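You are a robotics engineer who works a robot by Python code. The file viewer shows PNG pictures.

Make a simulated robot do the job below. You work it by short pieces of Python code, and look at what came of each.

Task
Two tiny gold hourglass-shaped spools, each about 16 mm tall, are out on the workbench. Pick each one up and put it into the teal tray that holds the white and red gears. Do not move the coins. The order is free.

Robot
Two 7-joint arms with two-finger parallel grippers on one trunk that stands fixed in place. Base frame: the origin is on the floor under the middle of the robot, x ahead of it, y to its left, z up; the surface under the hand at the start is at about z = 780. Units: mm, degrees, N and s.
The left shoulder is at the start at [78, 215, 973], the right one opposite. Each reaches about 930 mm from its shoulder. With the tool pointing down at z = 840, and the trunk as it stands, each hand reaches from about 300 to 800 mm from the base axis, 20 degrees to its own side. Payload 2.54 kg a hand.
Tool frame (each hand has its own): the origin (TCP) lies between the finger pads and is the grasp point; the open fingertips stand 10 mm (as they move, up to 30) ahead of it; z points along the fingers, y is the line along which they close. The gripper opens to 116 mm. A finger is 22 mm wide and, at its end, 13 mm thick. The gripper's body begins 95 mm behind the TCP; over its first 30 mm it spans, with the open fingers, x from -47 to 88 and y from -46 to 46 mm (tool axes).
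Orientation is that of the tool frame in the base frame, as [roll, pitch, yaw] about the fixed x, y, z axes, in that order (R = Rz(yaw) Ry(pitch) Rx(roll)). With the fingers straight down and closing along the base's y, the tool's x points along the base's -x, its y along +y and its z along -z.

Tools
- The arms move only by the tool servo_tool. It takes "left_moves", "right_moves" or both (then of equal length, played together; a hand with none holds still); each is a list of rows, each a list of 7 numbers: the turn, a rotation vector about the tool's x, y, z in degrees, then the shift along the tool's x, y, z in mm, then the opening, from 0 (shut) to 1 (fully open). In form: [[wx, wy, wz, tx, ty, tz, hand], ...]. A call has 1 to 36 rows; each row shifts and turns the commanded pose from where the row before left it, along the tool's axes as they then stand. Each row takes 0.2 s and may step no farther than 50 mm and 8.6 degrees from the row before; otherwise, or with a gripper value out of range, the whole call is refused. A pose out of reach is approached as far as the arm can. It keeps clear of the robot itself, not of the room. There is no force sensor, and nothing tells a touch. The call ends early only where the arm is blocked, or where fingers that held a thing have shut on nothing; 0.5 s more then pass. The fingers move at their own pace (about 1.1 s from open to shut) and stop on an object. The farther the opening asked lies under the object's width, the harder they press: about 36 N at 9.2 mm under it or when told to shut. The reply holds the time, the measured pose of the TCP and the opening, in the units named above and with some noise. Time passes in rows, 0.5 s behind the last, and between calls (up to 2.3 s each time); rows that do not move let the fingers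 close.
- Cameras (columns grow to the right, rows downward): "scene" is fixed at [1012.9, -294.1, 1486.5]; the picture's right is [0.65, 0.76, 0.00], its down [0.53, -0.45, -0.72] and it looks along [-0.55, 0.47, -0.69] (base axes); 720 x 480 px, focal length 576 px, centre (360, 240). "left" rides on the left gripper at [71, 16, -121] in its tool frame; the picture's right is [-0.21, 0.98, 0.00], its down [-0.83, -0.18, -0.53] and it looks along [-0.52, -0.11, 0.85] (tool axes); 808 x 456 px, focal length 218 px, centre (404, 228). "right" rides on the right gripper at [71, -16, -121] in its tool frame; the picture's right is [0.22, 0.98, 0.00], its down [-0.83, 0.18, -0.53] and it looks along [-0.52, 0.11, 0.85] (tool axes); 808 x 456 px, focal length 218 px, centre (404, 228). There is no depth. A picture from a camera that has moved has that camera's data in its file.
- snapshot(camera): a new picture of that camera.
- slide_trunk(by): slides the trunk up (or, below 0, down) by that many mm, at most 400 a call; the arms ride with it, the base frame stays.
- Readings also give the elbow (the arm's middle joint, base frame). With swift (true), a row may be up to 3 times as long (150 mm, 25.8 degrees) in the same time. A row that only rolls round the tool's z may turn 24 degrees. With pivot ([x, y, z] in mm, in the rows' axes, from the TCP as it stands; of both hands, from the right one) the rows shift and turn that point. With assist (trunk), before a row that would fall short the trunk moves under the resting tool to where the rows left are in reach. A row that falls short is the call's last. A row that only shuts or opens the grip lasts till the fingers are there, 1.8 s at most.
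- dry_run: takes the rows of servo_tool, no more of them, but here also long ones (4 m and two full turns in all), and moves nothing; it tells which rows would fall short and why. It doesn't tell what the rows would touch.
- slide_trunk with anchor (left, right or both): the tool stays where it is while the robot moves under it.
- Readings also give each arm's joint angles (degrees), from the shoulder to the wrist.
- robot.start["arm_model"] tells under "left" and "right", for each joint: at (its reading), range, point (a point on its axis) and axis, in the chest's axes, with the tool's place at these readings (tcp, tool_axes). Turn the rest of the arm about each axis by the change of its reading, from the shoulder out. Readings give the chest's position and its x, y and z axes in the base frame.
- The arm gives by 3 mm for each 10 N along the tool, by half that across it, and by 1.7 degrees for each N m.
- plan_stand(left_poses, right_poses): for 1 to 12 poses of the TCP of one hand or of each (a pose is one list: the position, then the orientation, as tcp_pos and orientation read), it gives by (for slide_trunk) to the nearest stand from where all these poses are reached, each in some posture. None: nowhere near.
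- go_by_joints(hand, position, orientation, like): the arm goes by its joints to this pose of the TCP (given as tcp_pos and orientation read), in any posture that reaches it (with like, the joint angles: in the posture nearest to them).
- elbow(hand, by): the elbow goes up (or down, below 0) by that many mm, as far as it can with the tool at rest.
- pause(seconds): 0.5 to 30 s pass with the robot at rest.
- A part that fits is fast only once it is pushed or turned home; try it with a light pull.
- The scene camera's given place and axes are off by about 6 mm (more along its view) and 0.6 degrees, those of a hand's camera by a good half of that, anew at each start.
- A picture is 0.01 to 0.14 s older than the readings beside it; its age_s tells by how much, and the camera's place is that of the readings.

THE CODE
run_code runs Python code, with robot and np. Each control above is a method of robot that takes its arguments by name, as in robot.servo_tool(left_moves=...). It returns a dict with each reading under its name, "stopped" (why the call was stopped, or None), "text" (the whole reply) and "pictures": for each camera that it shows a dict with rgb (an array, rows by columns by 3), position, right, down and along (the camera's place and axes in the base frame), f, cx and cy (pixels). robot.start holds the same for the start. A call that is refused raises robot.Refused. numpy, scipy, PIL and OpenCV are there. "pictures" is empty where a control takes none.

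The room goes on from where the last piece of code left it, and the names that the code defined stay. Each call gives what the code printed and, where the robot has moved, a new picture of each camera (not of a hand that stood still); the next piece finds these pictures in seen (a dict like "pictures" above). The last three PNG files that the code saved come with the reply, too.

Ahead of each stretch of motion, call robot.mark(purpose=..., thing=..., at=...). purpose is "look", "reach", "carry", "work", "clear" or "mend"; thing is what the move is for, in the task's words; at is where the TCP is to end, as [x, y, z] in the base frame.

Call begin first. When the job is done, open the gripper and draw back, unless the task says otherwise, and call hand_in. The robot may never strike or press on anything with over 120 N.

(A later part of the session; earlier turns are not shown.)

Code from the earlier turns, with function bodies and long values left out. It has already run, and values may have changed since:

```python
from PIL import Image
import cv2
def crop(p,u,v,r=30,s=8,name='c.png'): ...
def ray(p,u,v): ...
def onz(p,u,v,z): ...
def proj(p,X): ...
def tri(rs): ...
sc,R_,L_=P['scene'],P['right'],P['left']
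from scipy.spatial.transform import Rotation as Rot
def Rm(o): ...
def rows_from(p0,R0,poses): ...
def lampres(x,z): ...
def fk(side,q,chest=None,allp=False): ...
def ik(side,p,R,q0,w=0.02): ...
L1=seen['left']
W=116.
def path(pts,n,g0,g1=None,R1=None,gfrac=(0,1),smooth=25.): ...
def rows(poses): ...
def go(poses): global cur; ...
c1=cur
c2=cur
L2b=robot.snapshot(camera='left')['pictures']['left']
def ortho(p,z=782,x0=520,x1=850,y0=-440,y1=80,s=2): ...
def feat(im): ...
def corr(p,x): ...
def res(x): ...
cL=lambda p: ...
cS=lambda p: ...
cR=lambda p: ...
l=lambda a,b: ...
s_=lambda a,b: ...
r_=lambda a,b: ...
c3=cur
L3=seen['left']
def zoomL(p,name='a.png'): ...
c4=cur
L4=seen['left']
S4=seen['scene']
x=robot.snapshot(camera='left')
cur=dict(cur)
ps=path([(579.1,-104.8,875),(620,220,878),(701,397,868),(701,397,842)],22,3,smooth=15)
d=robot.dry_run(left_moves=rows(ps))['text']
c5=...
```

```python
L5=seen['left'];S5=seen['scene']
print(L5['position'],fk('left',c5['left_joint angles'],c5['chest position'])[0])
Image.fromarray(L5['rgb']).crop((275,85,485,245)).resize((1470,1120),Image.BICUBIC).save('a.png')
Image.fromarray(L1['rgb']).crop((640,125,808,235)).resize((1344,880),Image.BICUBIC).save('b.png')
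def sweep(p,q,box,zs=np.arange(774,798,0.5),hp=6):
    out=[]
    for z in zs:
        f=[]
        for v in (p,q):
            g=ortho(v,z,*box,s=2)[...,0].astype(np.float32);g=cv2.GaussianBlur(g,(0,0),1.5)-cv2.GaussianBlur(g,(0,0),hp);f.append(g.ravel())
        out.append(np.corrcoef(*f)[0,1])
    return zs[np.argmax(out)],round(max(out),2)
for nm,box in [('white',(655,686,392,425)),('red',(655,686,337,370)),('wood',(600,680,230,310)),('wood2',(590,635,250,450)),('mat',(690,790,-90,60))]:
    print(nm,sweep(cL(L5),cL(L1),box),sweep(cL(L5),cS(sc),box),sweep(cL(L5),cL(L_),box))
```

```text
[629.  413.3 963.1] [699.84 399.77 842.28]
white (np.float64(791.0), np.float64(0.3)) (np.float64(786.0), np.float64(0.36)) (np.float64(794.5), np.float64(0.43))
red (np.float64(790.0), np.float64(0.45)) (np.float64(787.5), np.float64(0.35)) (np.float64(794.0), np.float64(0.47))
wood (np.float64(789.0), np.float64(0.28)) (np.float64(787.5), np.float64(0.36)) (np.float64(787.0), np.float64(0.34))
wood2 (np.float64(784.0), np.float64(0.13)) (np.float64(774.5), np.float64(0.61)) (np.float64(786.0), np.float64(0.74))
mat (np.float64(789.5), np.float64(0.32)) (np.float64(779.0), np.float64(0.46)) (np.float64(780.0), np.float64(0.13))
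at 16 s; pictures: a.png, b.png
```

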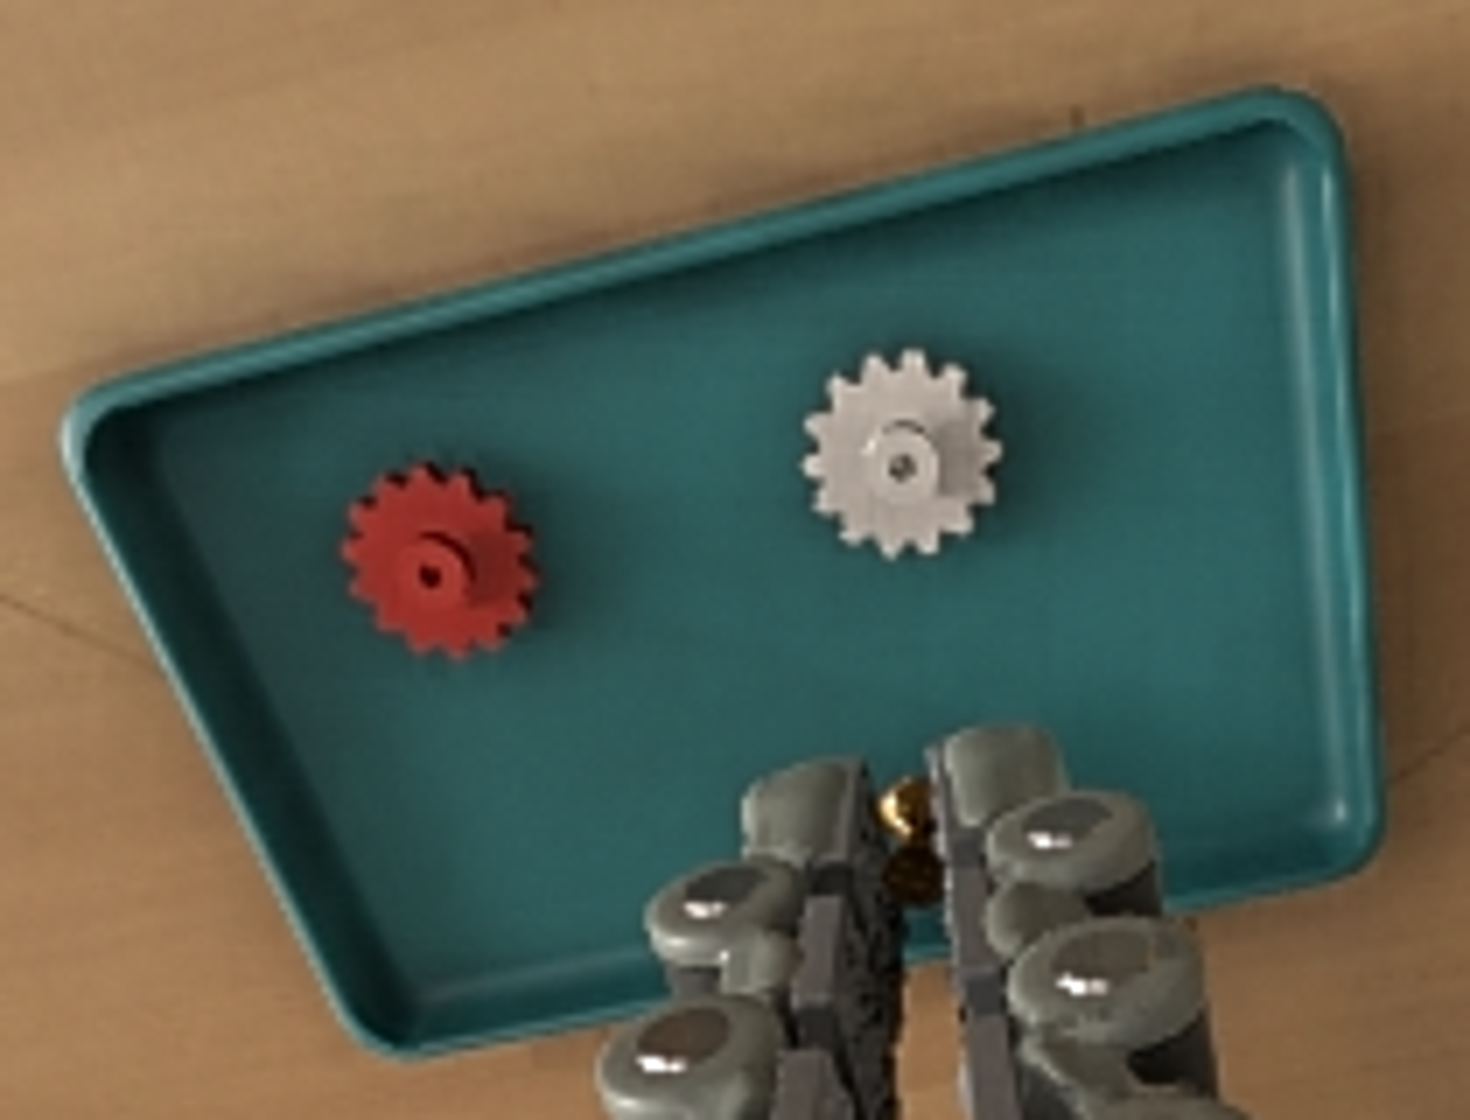

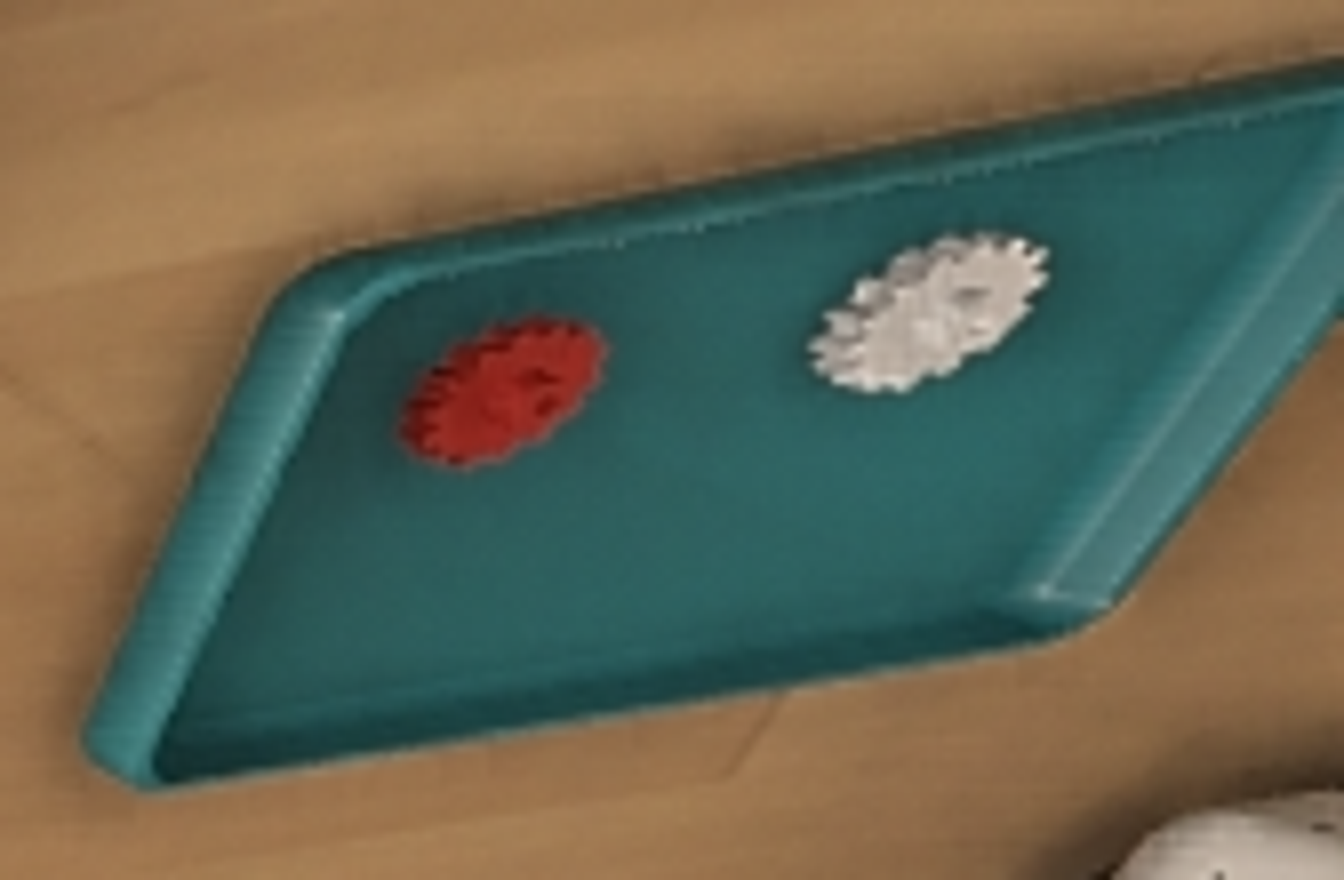

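```python
a5=lambda a,b:(275+a/7,85+b/7); a1=lambda a,b:(640+a/8,125+b/8); as_=lambda a,b:(483+a/8,202+b/8)
for nm,p5,p1,ps_ in [('white',(903,452),(930,313),(437,343)),('red',(441,559),(503,390),(277,461))]:
    print(nm,tri([ray(cL(L5),*a5(*p5)),ray(cL(L1),*a1(*p1))]),tri([ray(cL(L5),*a5(*p5)),ray(cS(S4),*as_(*ps_))]))
def shift(p,q,box,z):
    f=[]
    for v,m in ((p,0),(q,8)):
        g=ortho(v,z,box[0]-m,box[1]+m,box[2]-m,box[3]+m,s=2)[...,0].astype(np.float32);f.append(cv2.GaussianBlur(g,(0,0),1.5)-cv2.GaussianBlur(g,(0,0),8))
    c=cv2.matchTemplate(f[1],f[0],cv2.TM_CCOEFF_NORMED);a,b=np.unravel_index(c.argmax(),c.shape)
    X=np.array([(box[0]+box[1])/2,(box[2]+box[3])/2,z]);Y=X+[a/2-8,b/2-8,0]
    T,e=tri([ray(p,*proj(p,X)),ray(q,*proj(q,Y))]);return T,round(e[0],1),round(float(c.max()),2)
for nm,box in [('white',(655,686,392,425)),('red',(655,686,337,370)),('wood',(610,690,250,310)),('matcorner',(770,830,20,85))]:
    print(nm,shift(cL(L5),cL(L1),box,785),shift(cL(L5),cS(sc),box,785))
```

```text
white (array([668.13, 408.6 , 788.96]), [1.1397353910137311, 1.1397353910137442]) (array([669.25, 409.74, 785.63]), [1.7804751068415232, 1.7804751068416085])
red (array([667.62, 353.45, 788.84]), [0.9104899131779272, 0.9104899131779006]) (array([669.15, 353.87, 786.23]), [2.130945287029213, 2.130945287029169])
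white (array([670.35, 408.45, 790.21]), 1.1, 0.63) (array([671.08, 409.27, 786.94]), 1.2, 0.71)
red (array([670.45, 354.84, 789.95]), 1.1, 0.75) (array([671.17, 355.36, 788.11]), 1.6, 0.8)
wood (array([651.29, 277.11, 781.74]), 0.9, 0.74) (array([652.01, 277.4 , 780.47]), 1.6, 0.72)
matcorner (array([802.39,  49.05, 784.28]), 1.2, 0.48) (array([803.96,  48.85, 782.64]), 2.0, 0.48)
at 16 s; pictures: none, as the robot has not moved
```

```python
p=np.array(cur['left_tcp_pos'])
go(path([p+[1.5,0,-26.0]],5,3));c6=cur
print(robot.snapshot(camera='left')['pictures']['left']['position'])
robot.mark(purpose='clear',thing='first gold spool',at=[701,399,865])
cur=robot.servo_tool(left_moves=[[0,0,0,0,0,0,26/W]]);c7=cur;print(cur['left_tcp_pos'],cur['left_grip_width'])
```

```text
None 17.7 [701.4, 397.5, 817.7] [179.8, 0.1, 179.9] 7.4 [109.3, 34.8, -122.8, 43.8, 116.1, -87.1, 3.7] [46.9, 0.4, 972.5] [503.7, -170.6, 1111.8]
[630.4 411.3 937.3]
[702.1, 397.2, 817.6] 26.4
at 19 s; pictures: scene, left
```

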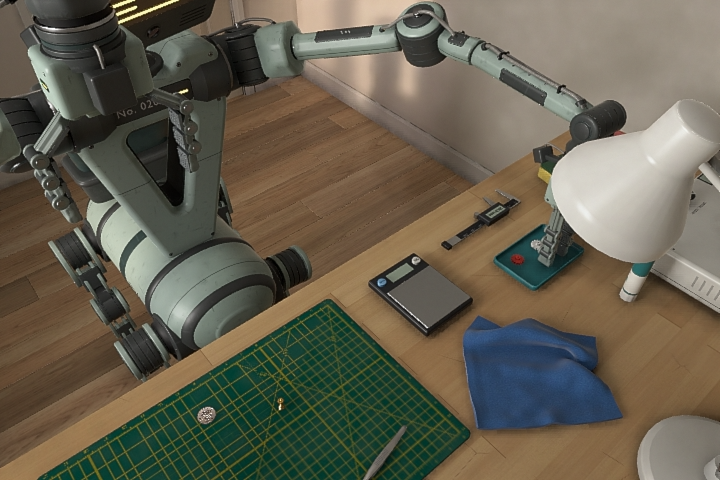

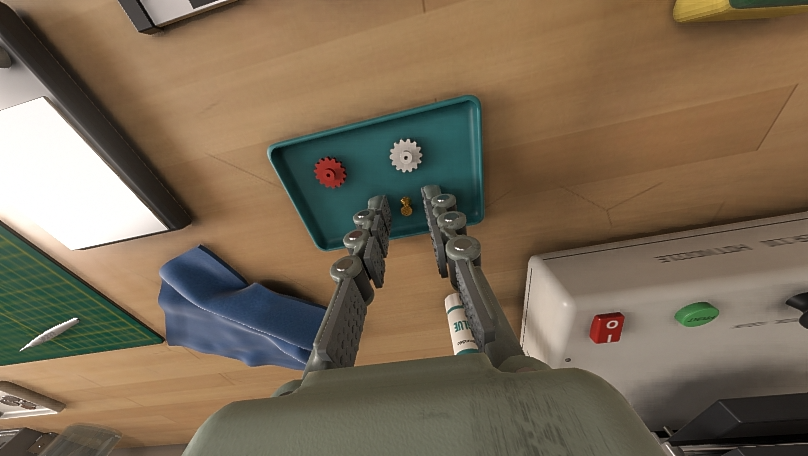

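```python
L7=seen['left']
B=np.array([638.4,-112.2,816.5])
robot.mark(purpose='reach',thing='second gold spool',at=B.tolist())
p=np.array(cur['left_tcp_pos'])
ps=path([(p[0],p[1],868),(615,220,876),(B[0],B[1],858),(B[0],B[1],840)],22,26,smooth=12)
print(max(np.linalg.norm(r[3:6]) for r in rows(ps)))
d=robot.dry_run(left_moves=rows(ps))['text'];print(d)
if 'every row' in d: go(ps);c8=cur
```

```text
39.439866912877655
every row is in reach
None 23.6 [642.0, -112.2, 838.8] [-179.9, 0.2, -179.7] 26.4 [109.8, -11.1, -114.0, 42.1, 123.5, -86.9, 48.4] [47.5, -0.7, 971.8] [504.1, -170.5, 1111.5]
at 24 s; pictures: scene, left
```

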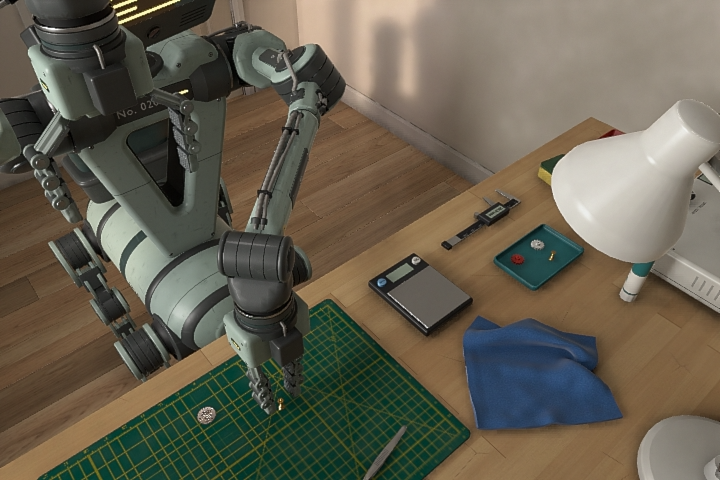

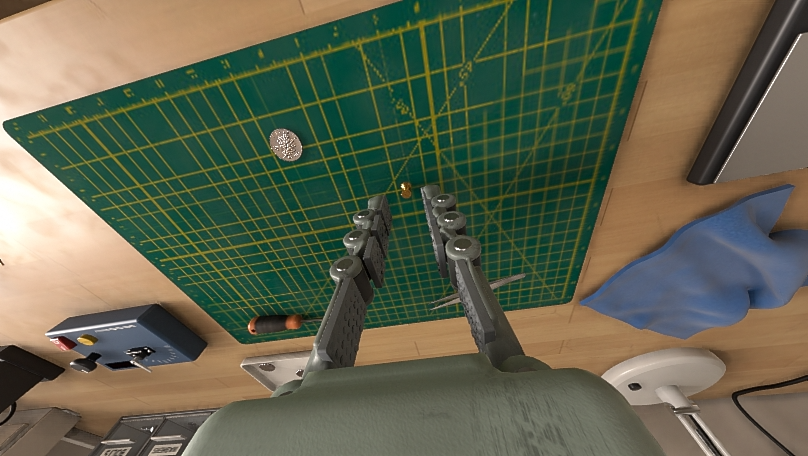

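```python
L8=seen['left'];zoomL(L8)
print(L8['position'],fk('left',c8['left_joint angles'],c8['chest position'])[0])
ref=onz(cL(L3),406.3,210.0,799)-L3['position']
now=onz(cL(L8),405.3,193.3,799)-L8['position']
dB=now-ref;print(dB)
```

```text
[569.4 -99.1 957.7] [ 640.05 -114.    838.34]
[ -3.23  -0.37 -21.2 ]
at 24 s; pictures: a.png
```

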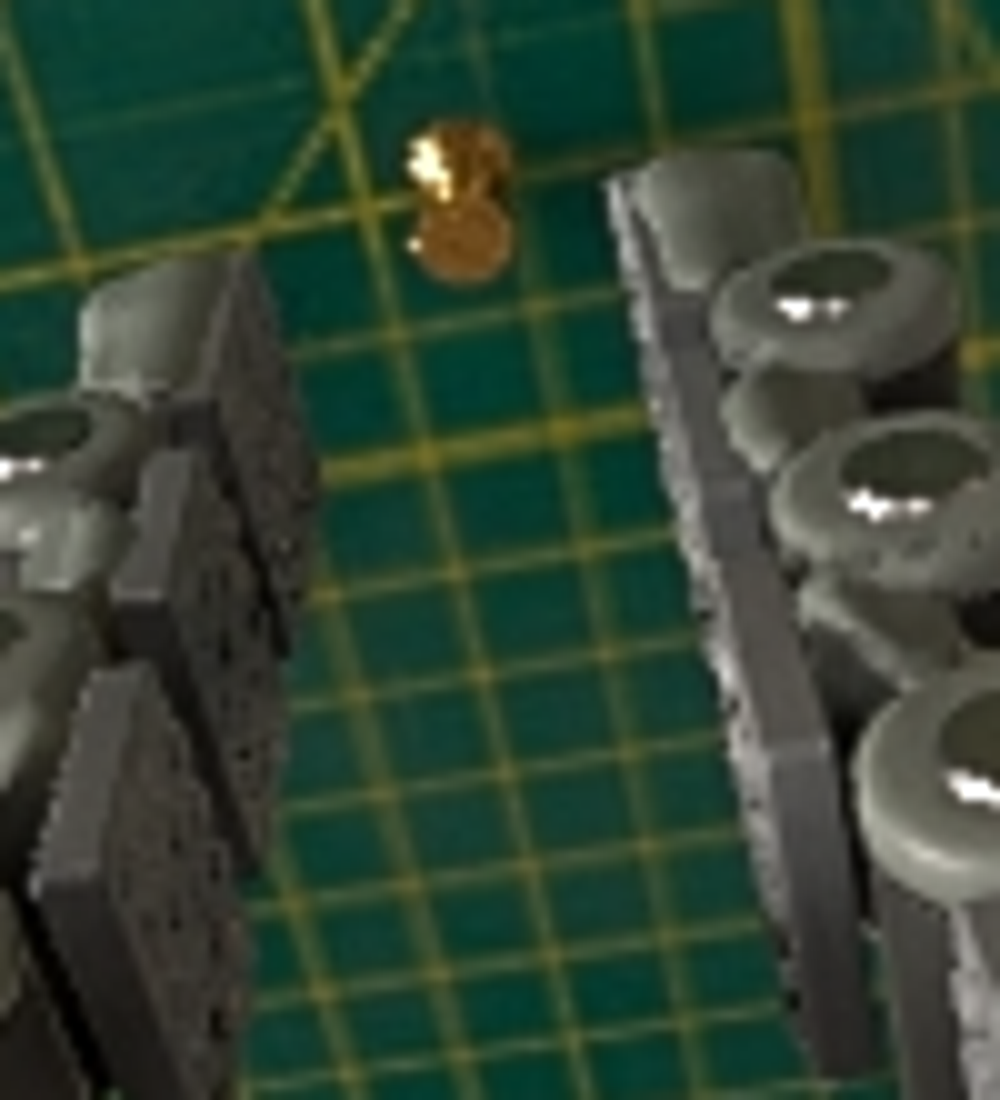

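```python
dB=onz(cL(L8),406.5,193.8,799)-L8['position']-ref;print(dB)
p=np.array(cur['left_tcp_pos'])
go(path([p+[dB[0]+0.4,dB[1],-21.0]],5,26,R1=Rm(cur['left_orientation'])));c9=cur
L9=robot.snapshot(camera='left')['pictures']['left'];zoomL(L9);print(L9['position'])
px=L9['rgb'][207:213,403:409].reshape(-1,3).mean(0);print(px)
if px[0]>px[1]+10:
    cur=robot.servo_tool(left_moves=[[0,0,0,0,0,0,3/W]]);c10=cur;print(cur['left_tcp_pos'],cur['left_grip_width'])
    L10=robot.snapshot(camera='left')['pictures']['left'];zoomL(L10,'b.png');print(L10['position'])
```

```text
[ -2.59   0.48 -21.2 ]
None 24.8 [638.0, -110.4, 818.5] [-179.8, 0.3, -179.7] 26.4 [109.2, -10.2, -115.8, 45.3, 123.9, -83.9, 49.6] [48.2, 0.1, 972.8] [504.1, -170.5, 1111.5]
[566.2 -96.2 938.1]
[92.33 63.42 25.06]
[638.0, -110.4, 818.4] 7.6
[566.2 -96.2 938. ]
at 26 s; pictures: scene, left, a.png, b.png
```

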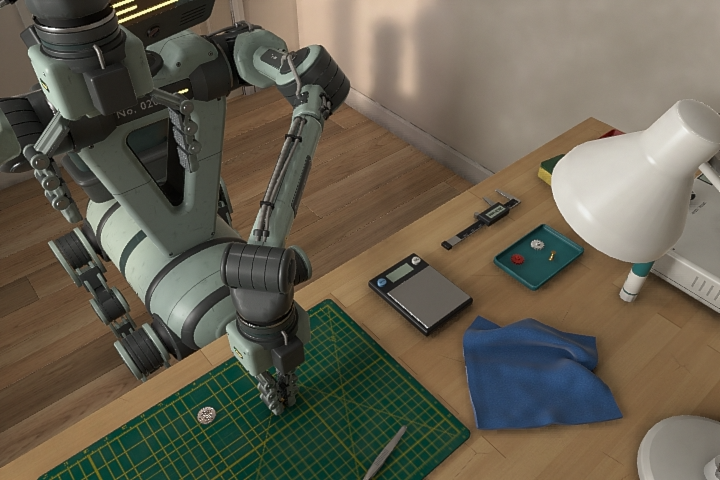

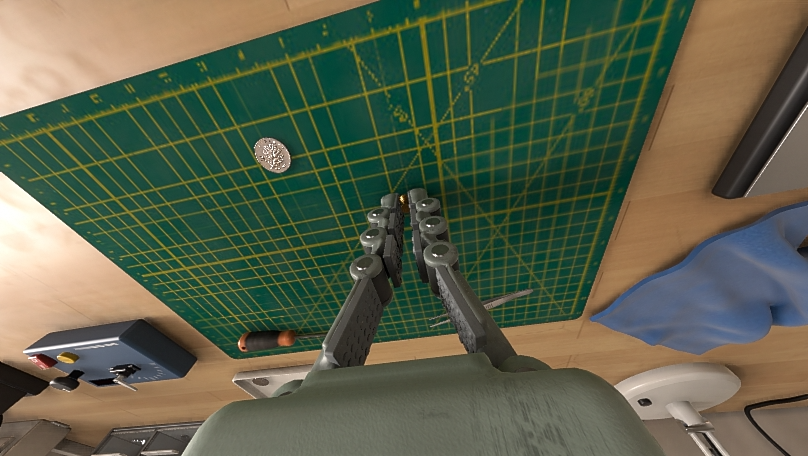

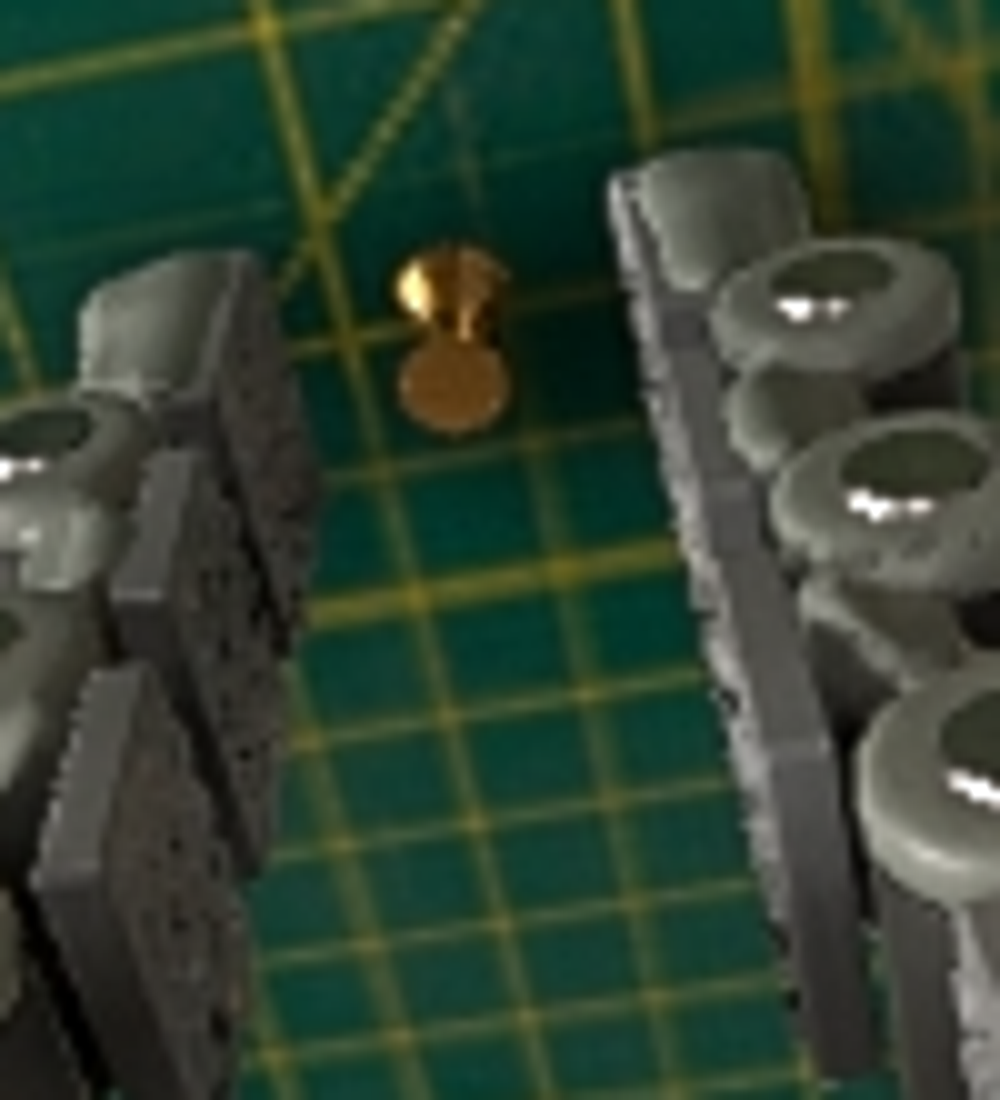

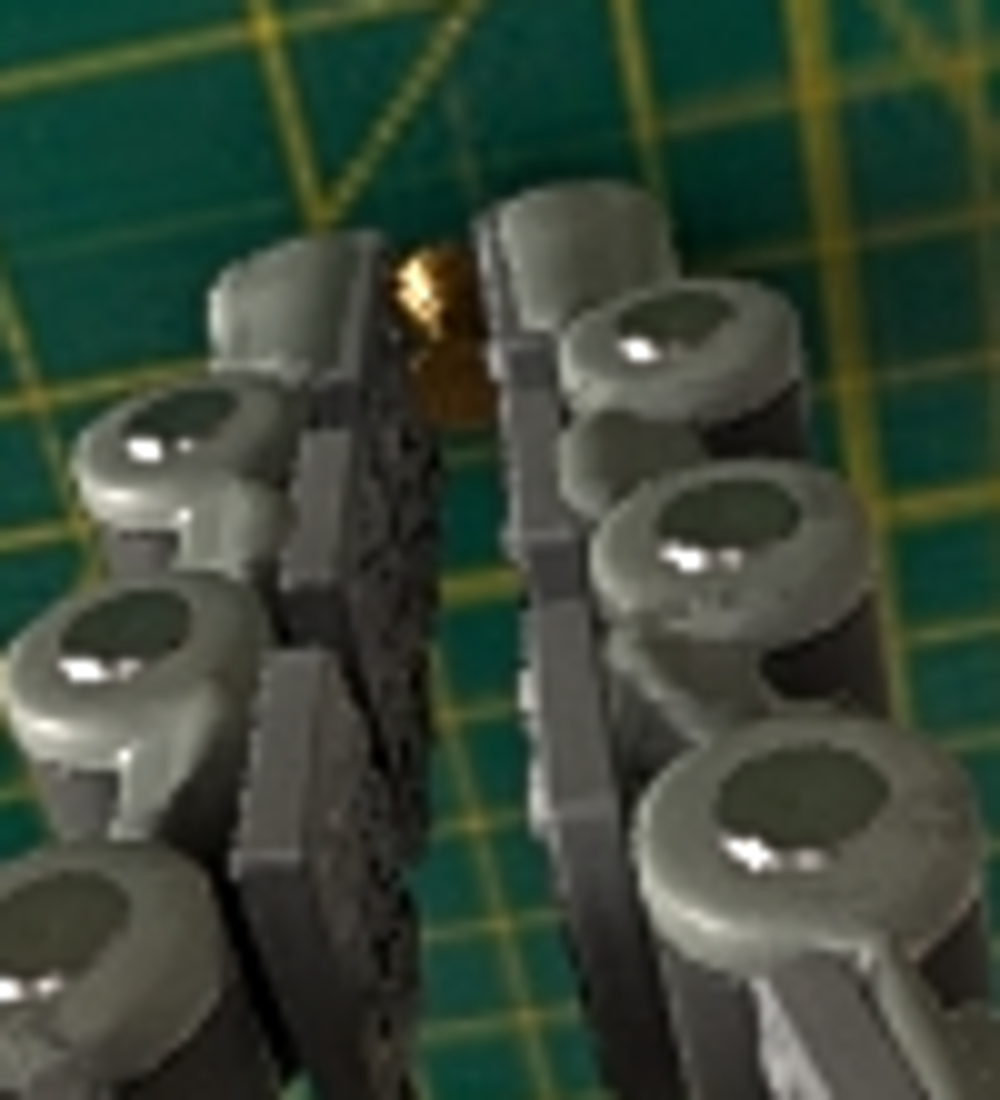

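```python
robot.mark(purpose='carry',thing='second gold spool',at=[703,357,819])
p=np.array(cur['left_tcp_pos'])
ps=path([(p[0],p[1],862),(612,200,876),(703,356,868),(703,356,842)],21,3,smooth=13)
print(max(np.linalg.norm(r[3:6]) for r in rows(ps)))
d=robot.dry_run(left_moves=rows(ps))['text'];print(d)
if 'every row' in d:
    go(ps);c11=cur
    L11=robot.snapshot(camera='left')['pictures']['left'];print(L11['position'])
    im=cv2.resize(L11['rgb'][85:265,310:550],None,fx=6,fy=6,interpolation=cv2.INTER_CUBIC)
    c=np.array(cur['left_tcp_pos'])+[0,3.9,0]
    q=np.array([(proj(cL(L11),[c[0]+a,c[1]+b,786])-[310,85])*6 for a,b in [(-11,-24),(-11,24),(11,24),(11,-24)]]).astype(np.int32)
    cv2.polylines(im,[q],True,(255,255,0),2);Image.fromarray(im).save('a.png')
```

```text
38.53856186810942
every row is in reach
None 30.3 [704.3, 357.1, 843.9] [179.7, 0.0, 179.8] 7.6 [111.9, 32.2, -122.7, 46.2, 117.2, -88.7, 8.2] [48.2, 0.2, 972.3] [504.0, -170.5, 1111.5]
[632.8 371.3 962. ]
at 30 s; pictures: scene, left, a.png
```

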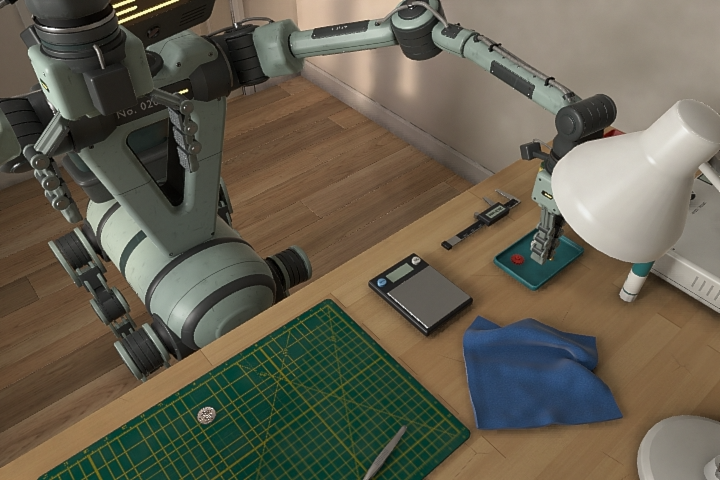

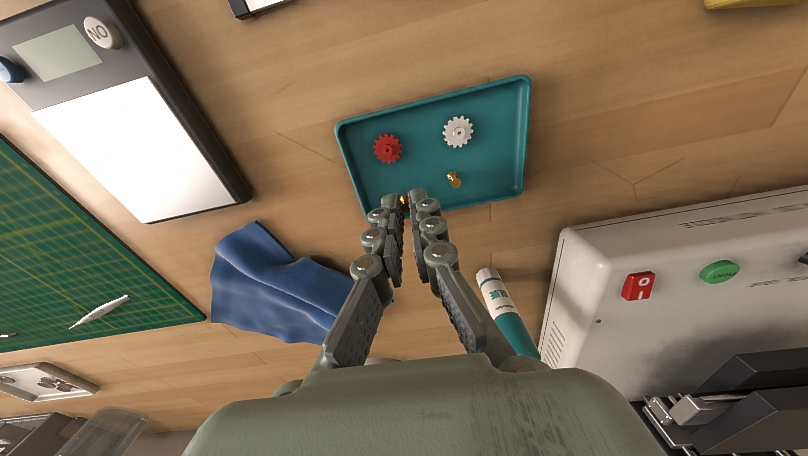

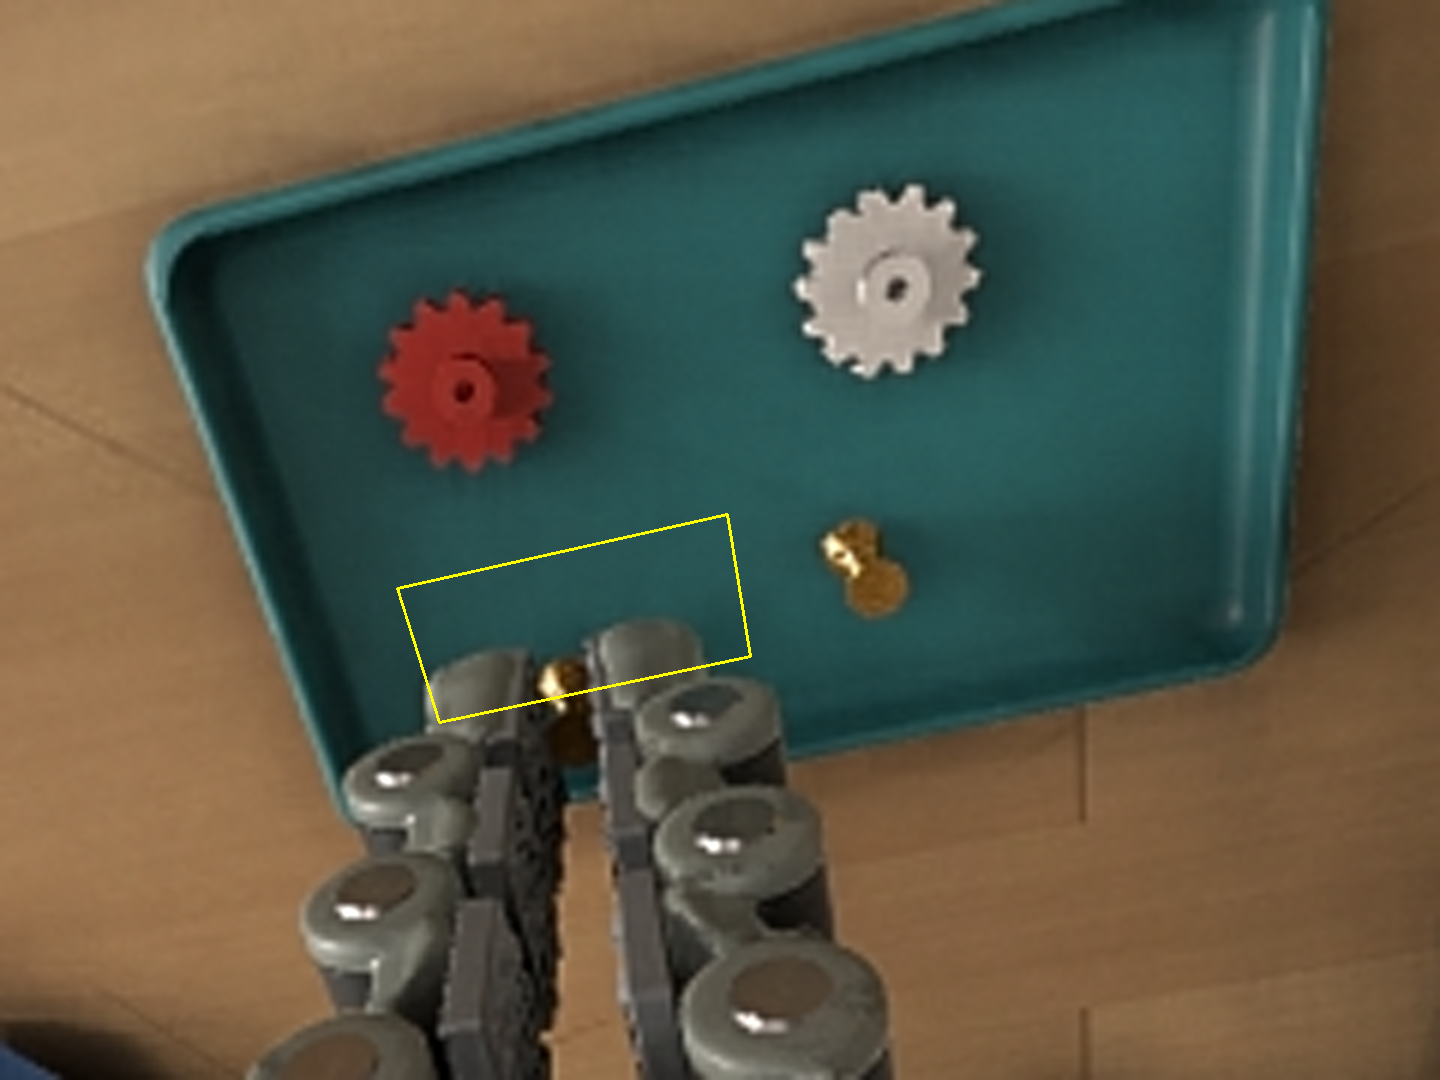

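```python
p=np.array(cur['left_tcp_pos'])
go(path([p+[-1.5,0.5,-23.7]],5,3));c12=cur
print(robot.snapshot(camera='left')['pictures']['left']['position'])
robot.mark(purpose='clear',thing='second gold spool',at=[610,350,940])
cur=robot.servo_tool(left_moves=[[0,0,0,0,0,0,21/W]]);c13=cur;print(cur['left_tcp_pos'],cur['left_grip_width'])
```

```text
None 31.8 [702.6, 355.0, 819.0] [-179.7, 0.2, -179.7] 7.6 [110.3, 33.7, -122.2, 48.8, 116.4, -86.3, 9.7] [48.1, 0.0, 972.3] [503.9, -170.6, 1111.6]
[630.1 369.7 940. ]
[702.4, 354.7, 818.1] 21.3
at 33 s; pictures: scene, left
```

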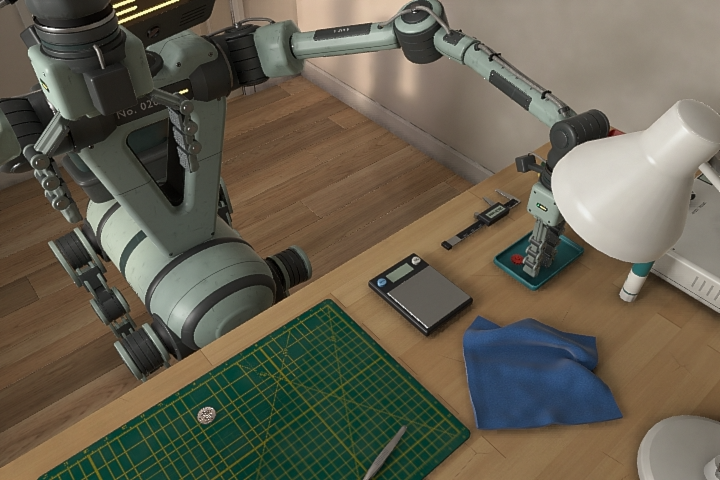

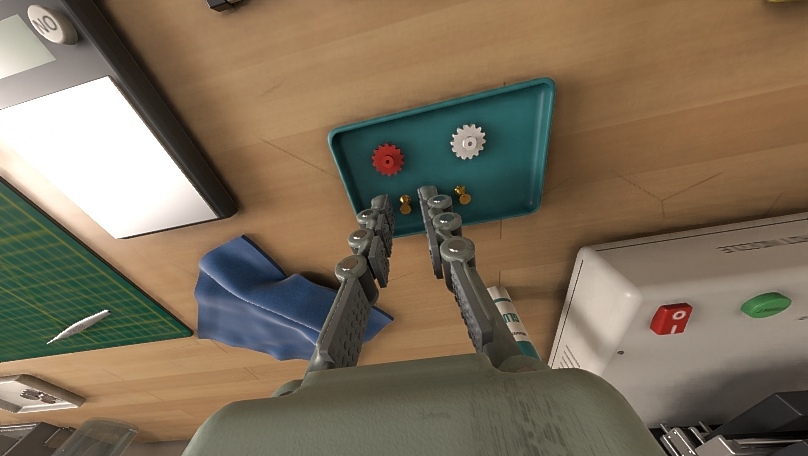

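```python
robot.mark(purpose='clear',thing='second gold spool',at=[600,350,950])
p=np.array(cur['left_tcp_pos'])
ps=path([(p[0],p[1],880),(600,350,950)],12,21,116,gfrac=(0.45,1),smooth=14)
d=robot.dry_run(left_moves=rows(ps))['text'];print(d)
if 'every row' in d:
    go(ps)
    Lf=robot.snapshot(camera='left')['pictures']['left'];Sf=robot.snapshot(camera='scene')['pictures']['scene'];Rf=robot.snapshot(camera='right')['pictures']['right']
    u,v=proj(cL(Lf),[690,388,786]).astype(int);crop(Lf,u,v,70,7,'a.png');crop(Sf,538,257,55,8,'b.png')
    Image.fromarray(np.vstack([R_['rgb'],Rf['rgb']])).save('c.png')
```

```text
every row is in reach
None 35.2 [598.2, 352.2, 951.7] [179.7, -0.1, 179.9] 116.0 [130.9, 45.5, -122.1, 72.7, 116.1, -97.7, 20.7] [48.2, 0.2, 972.4] [504.1, -170.4, 1111.5]
at 35 s; pictures: scene, left, a.png, b.png, c.png
```

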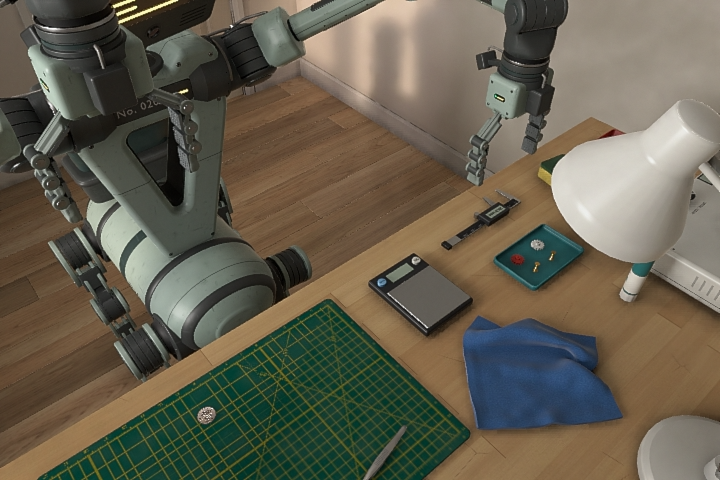

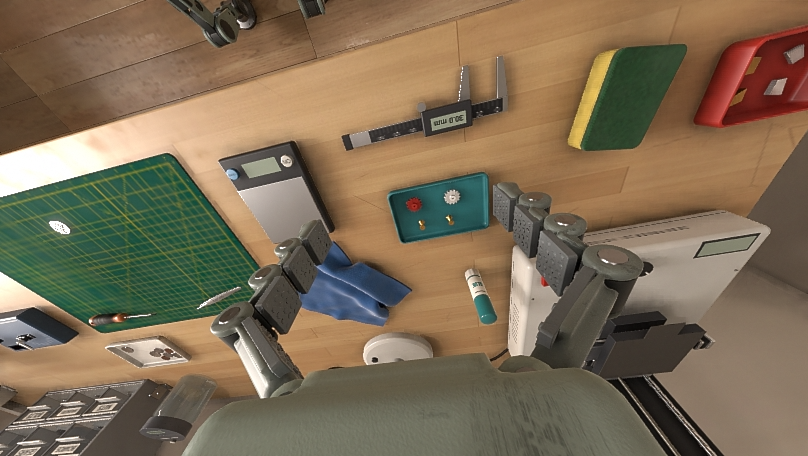

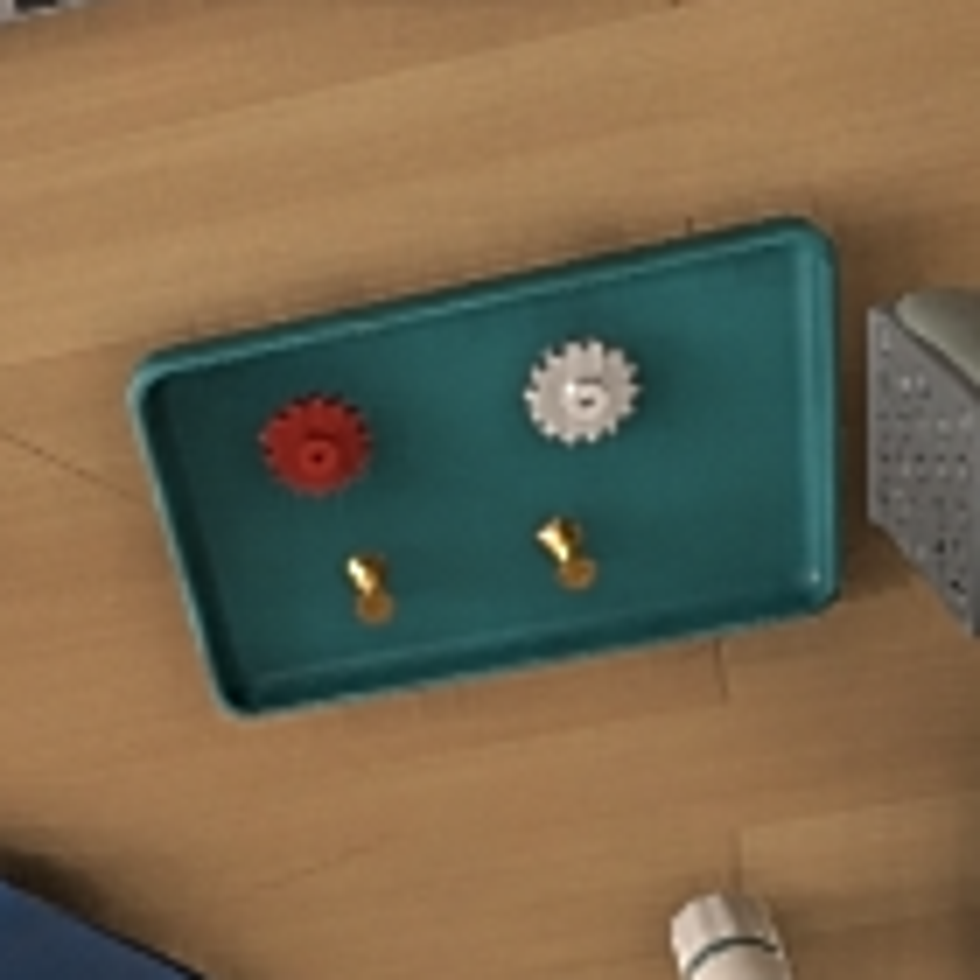

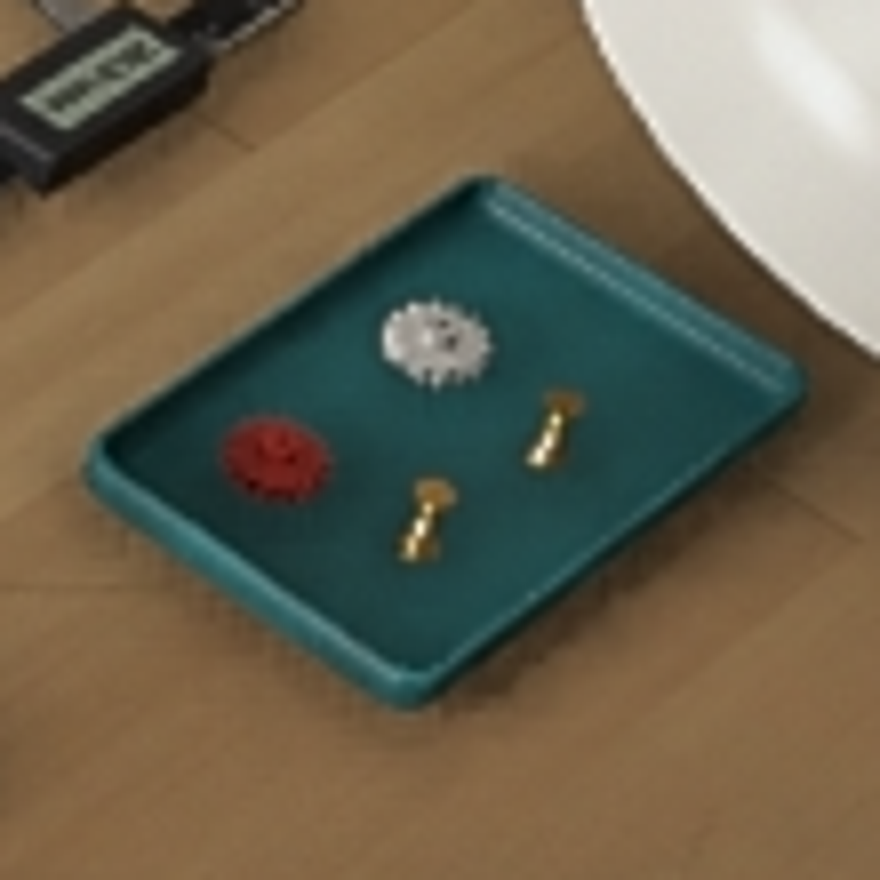

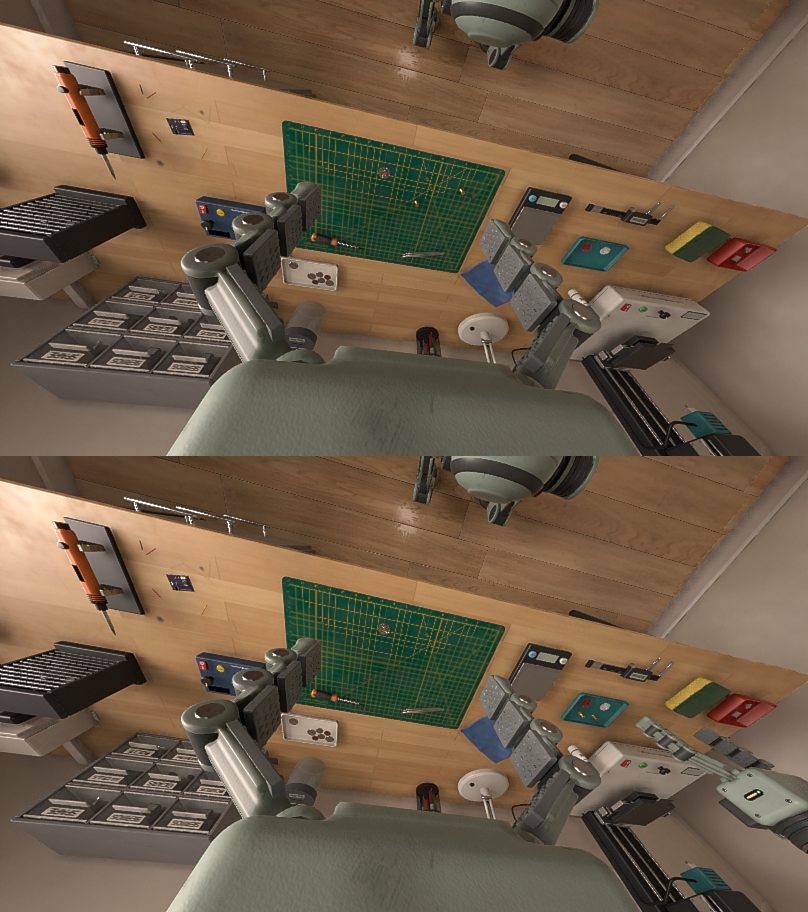

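Request:
hand_in()

```text
Handed in.
```

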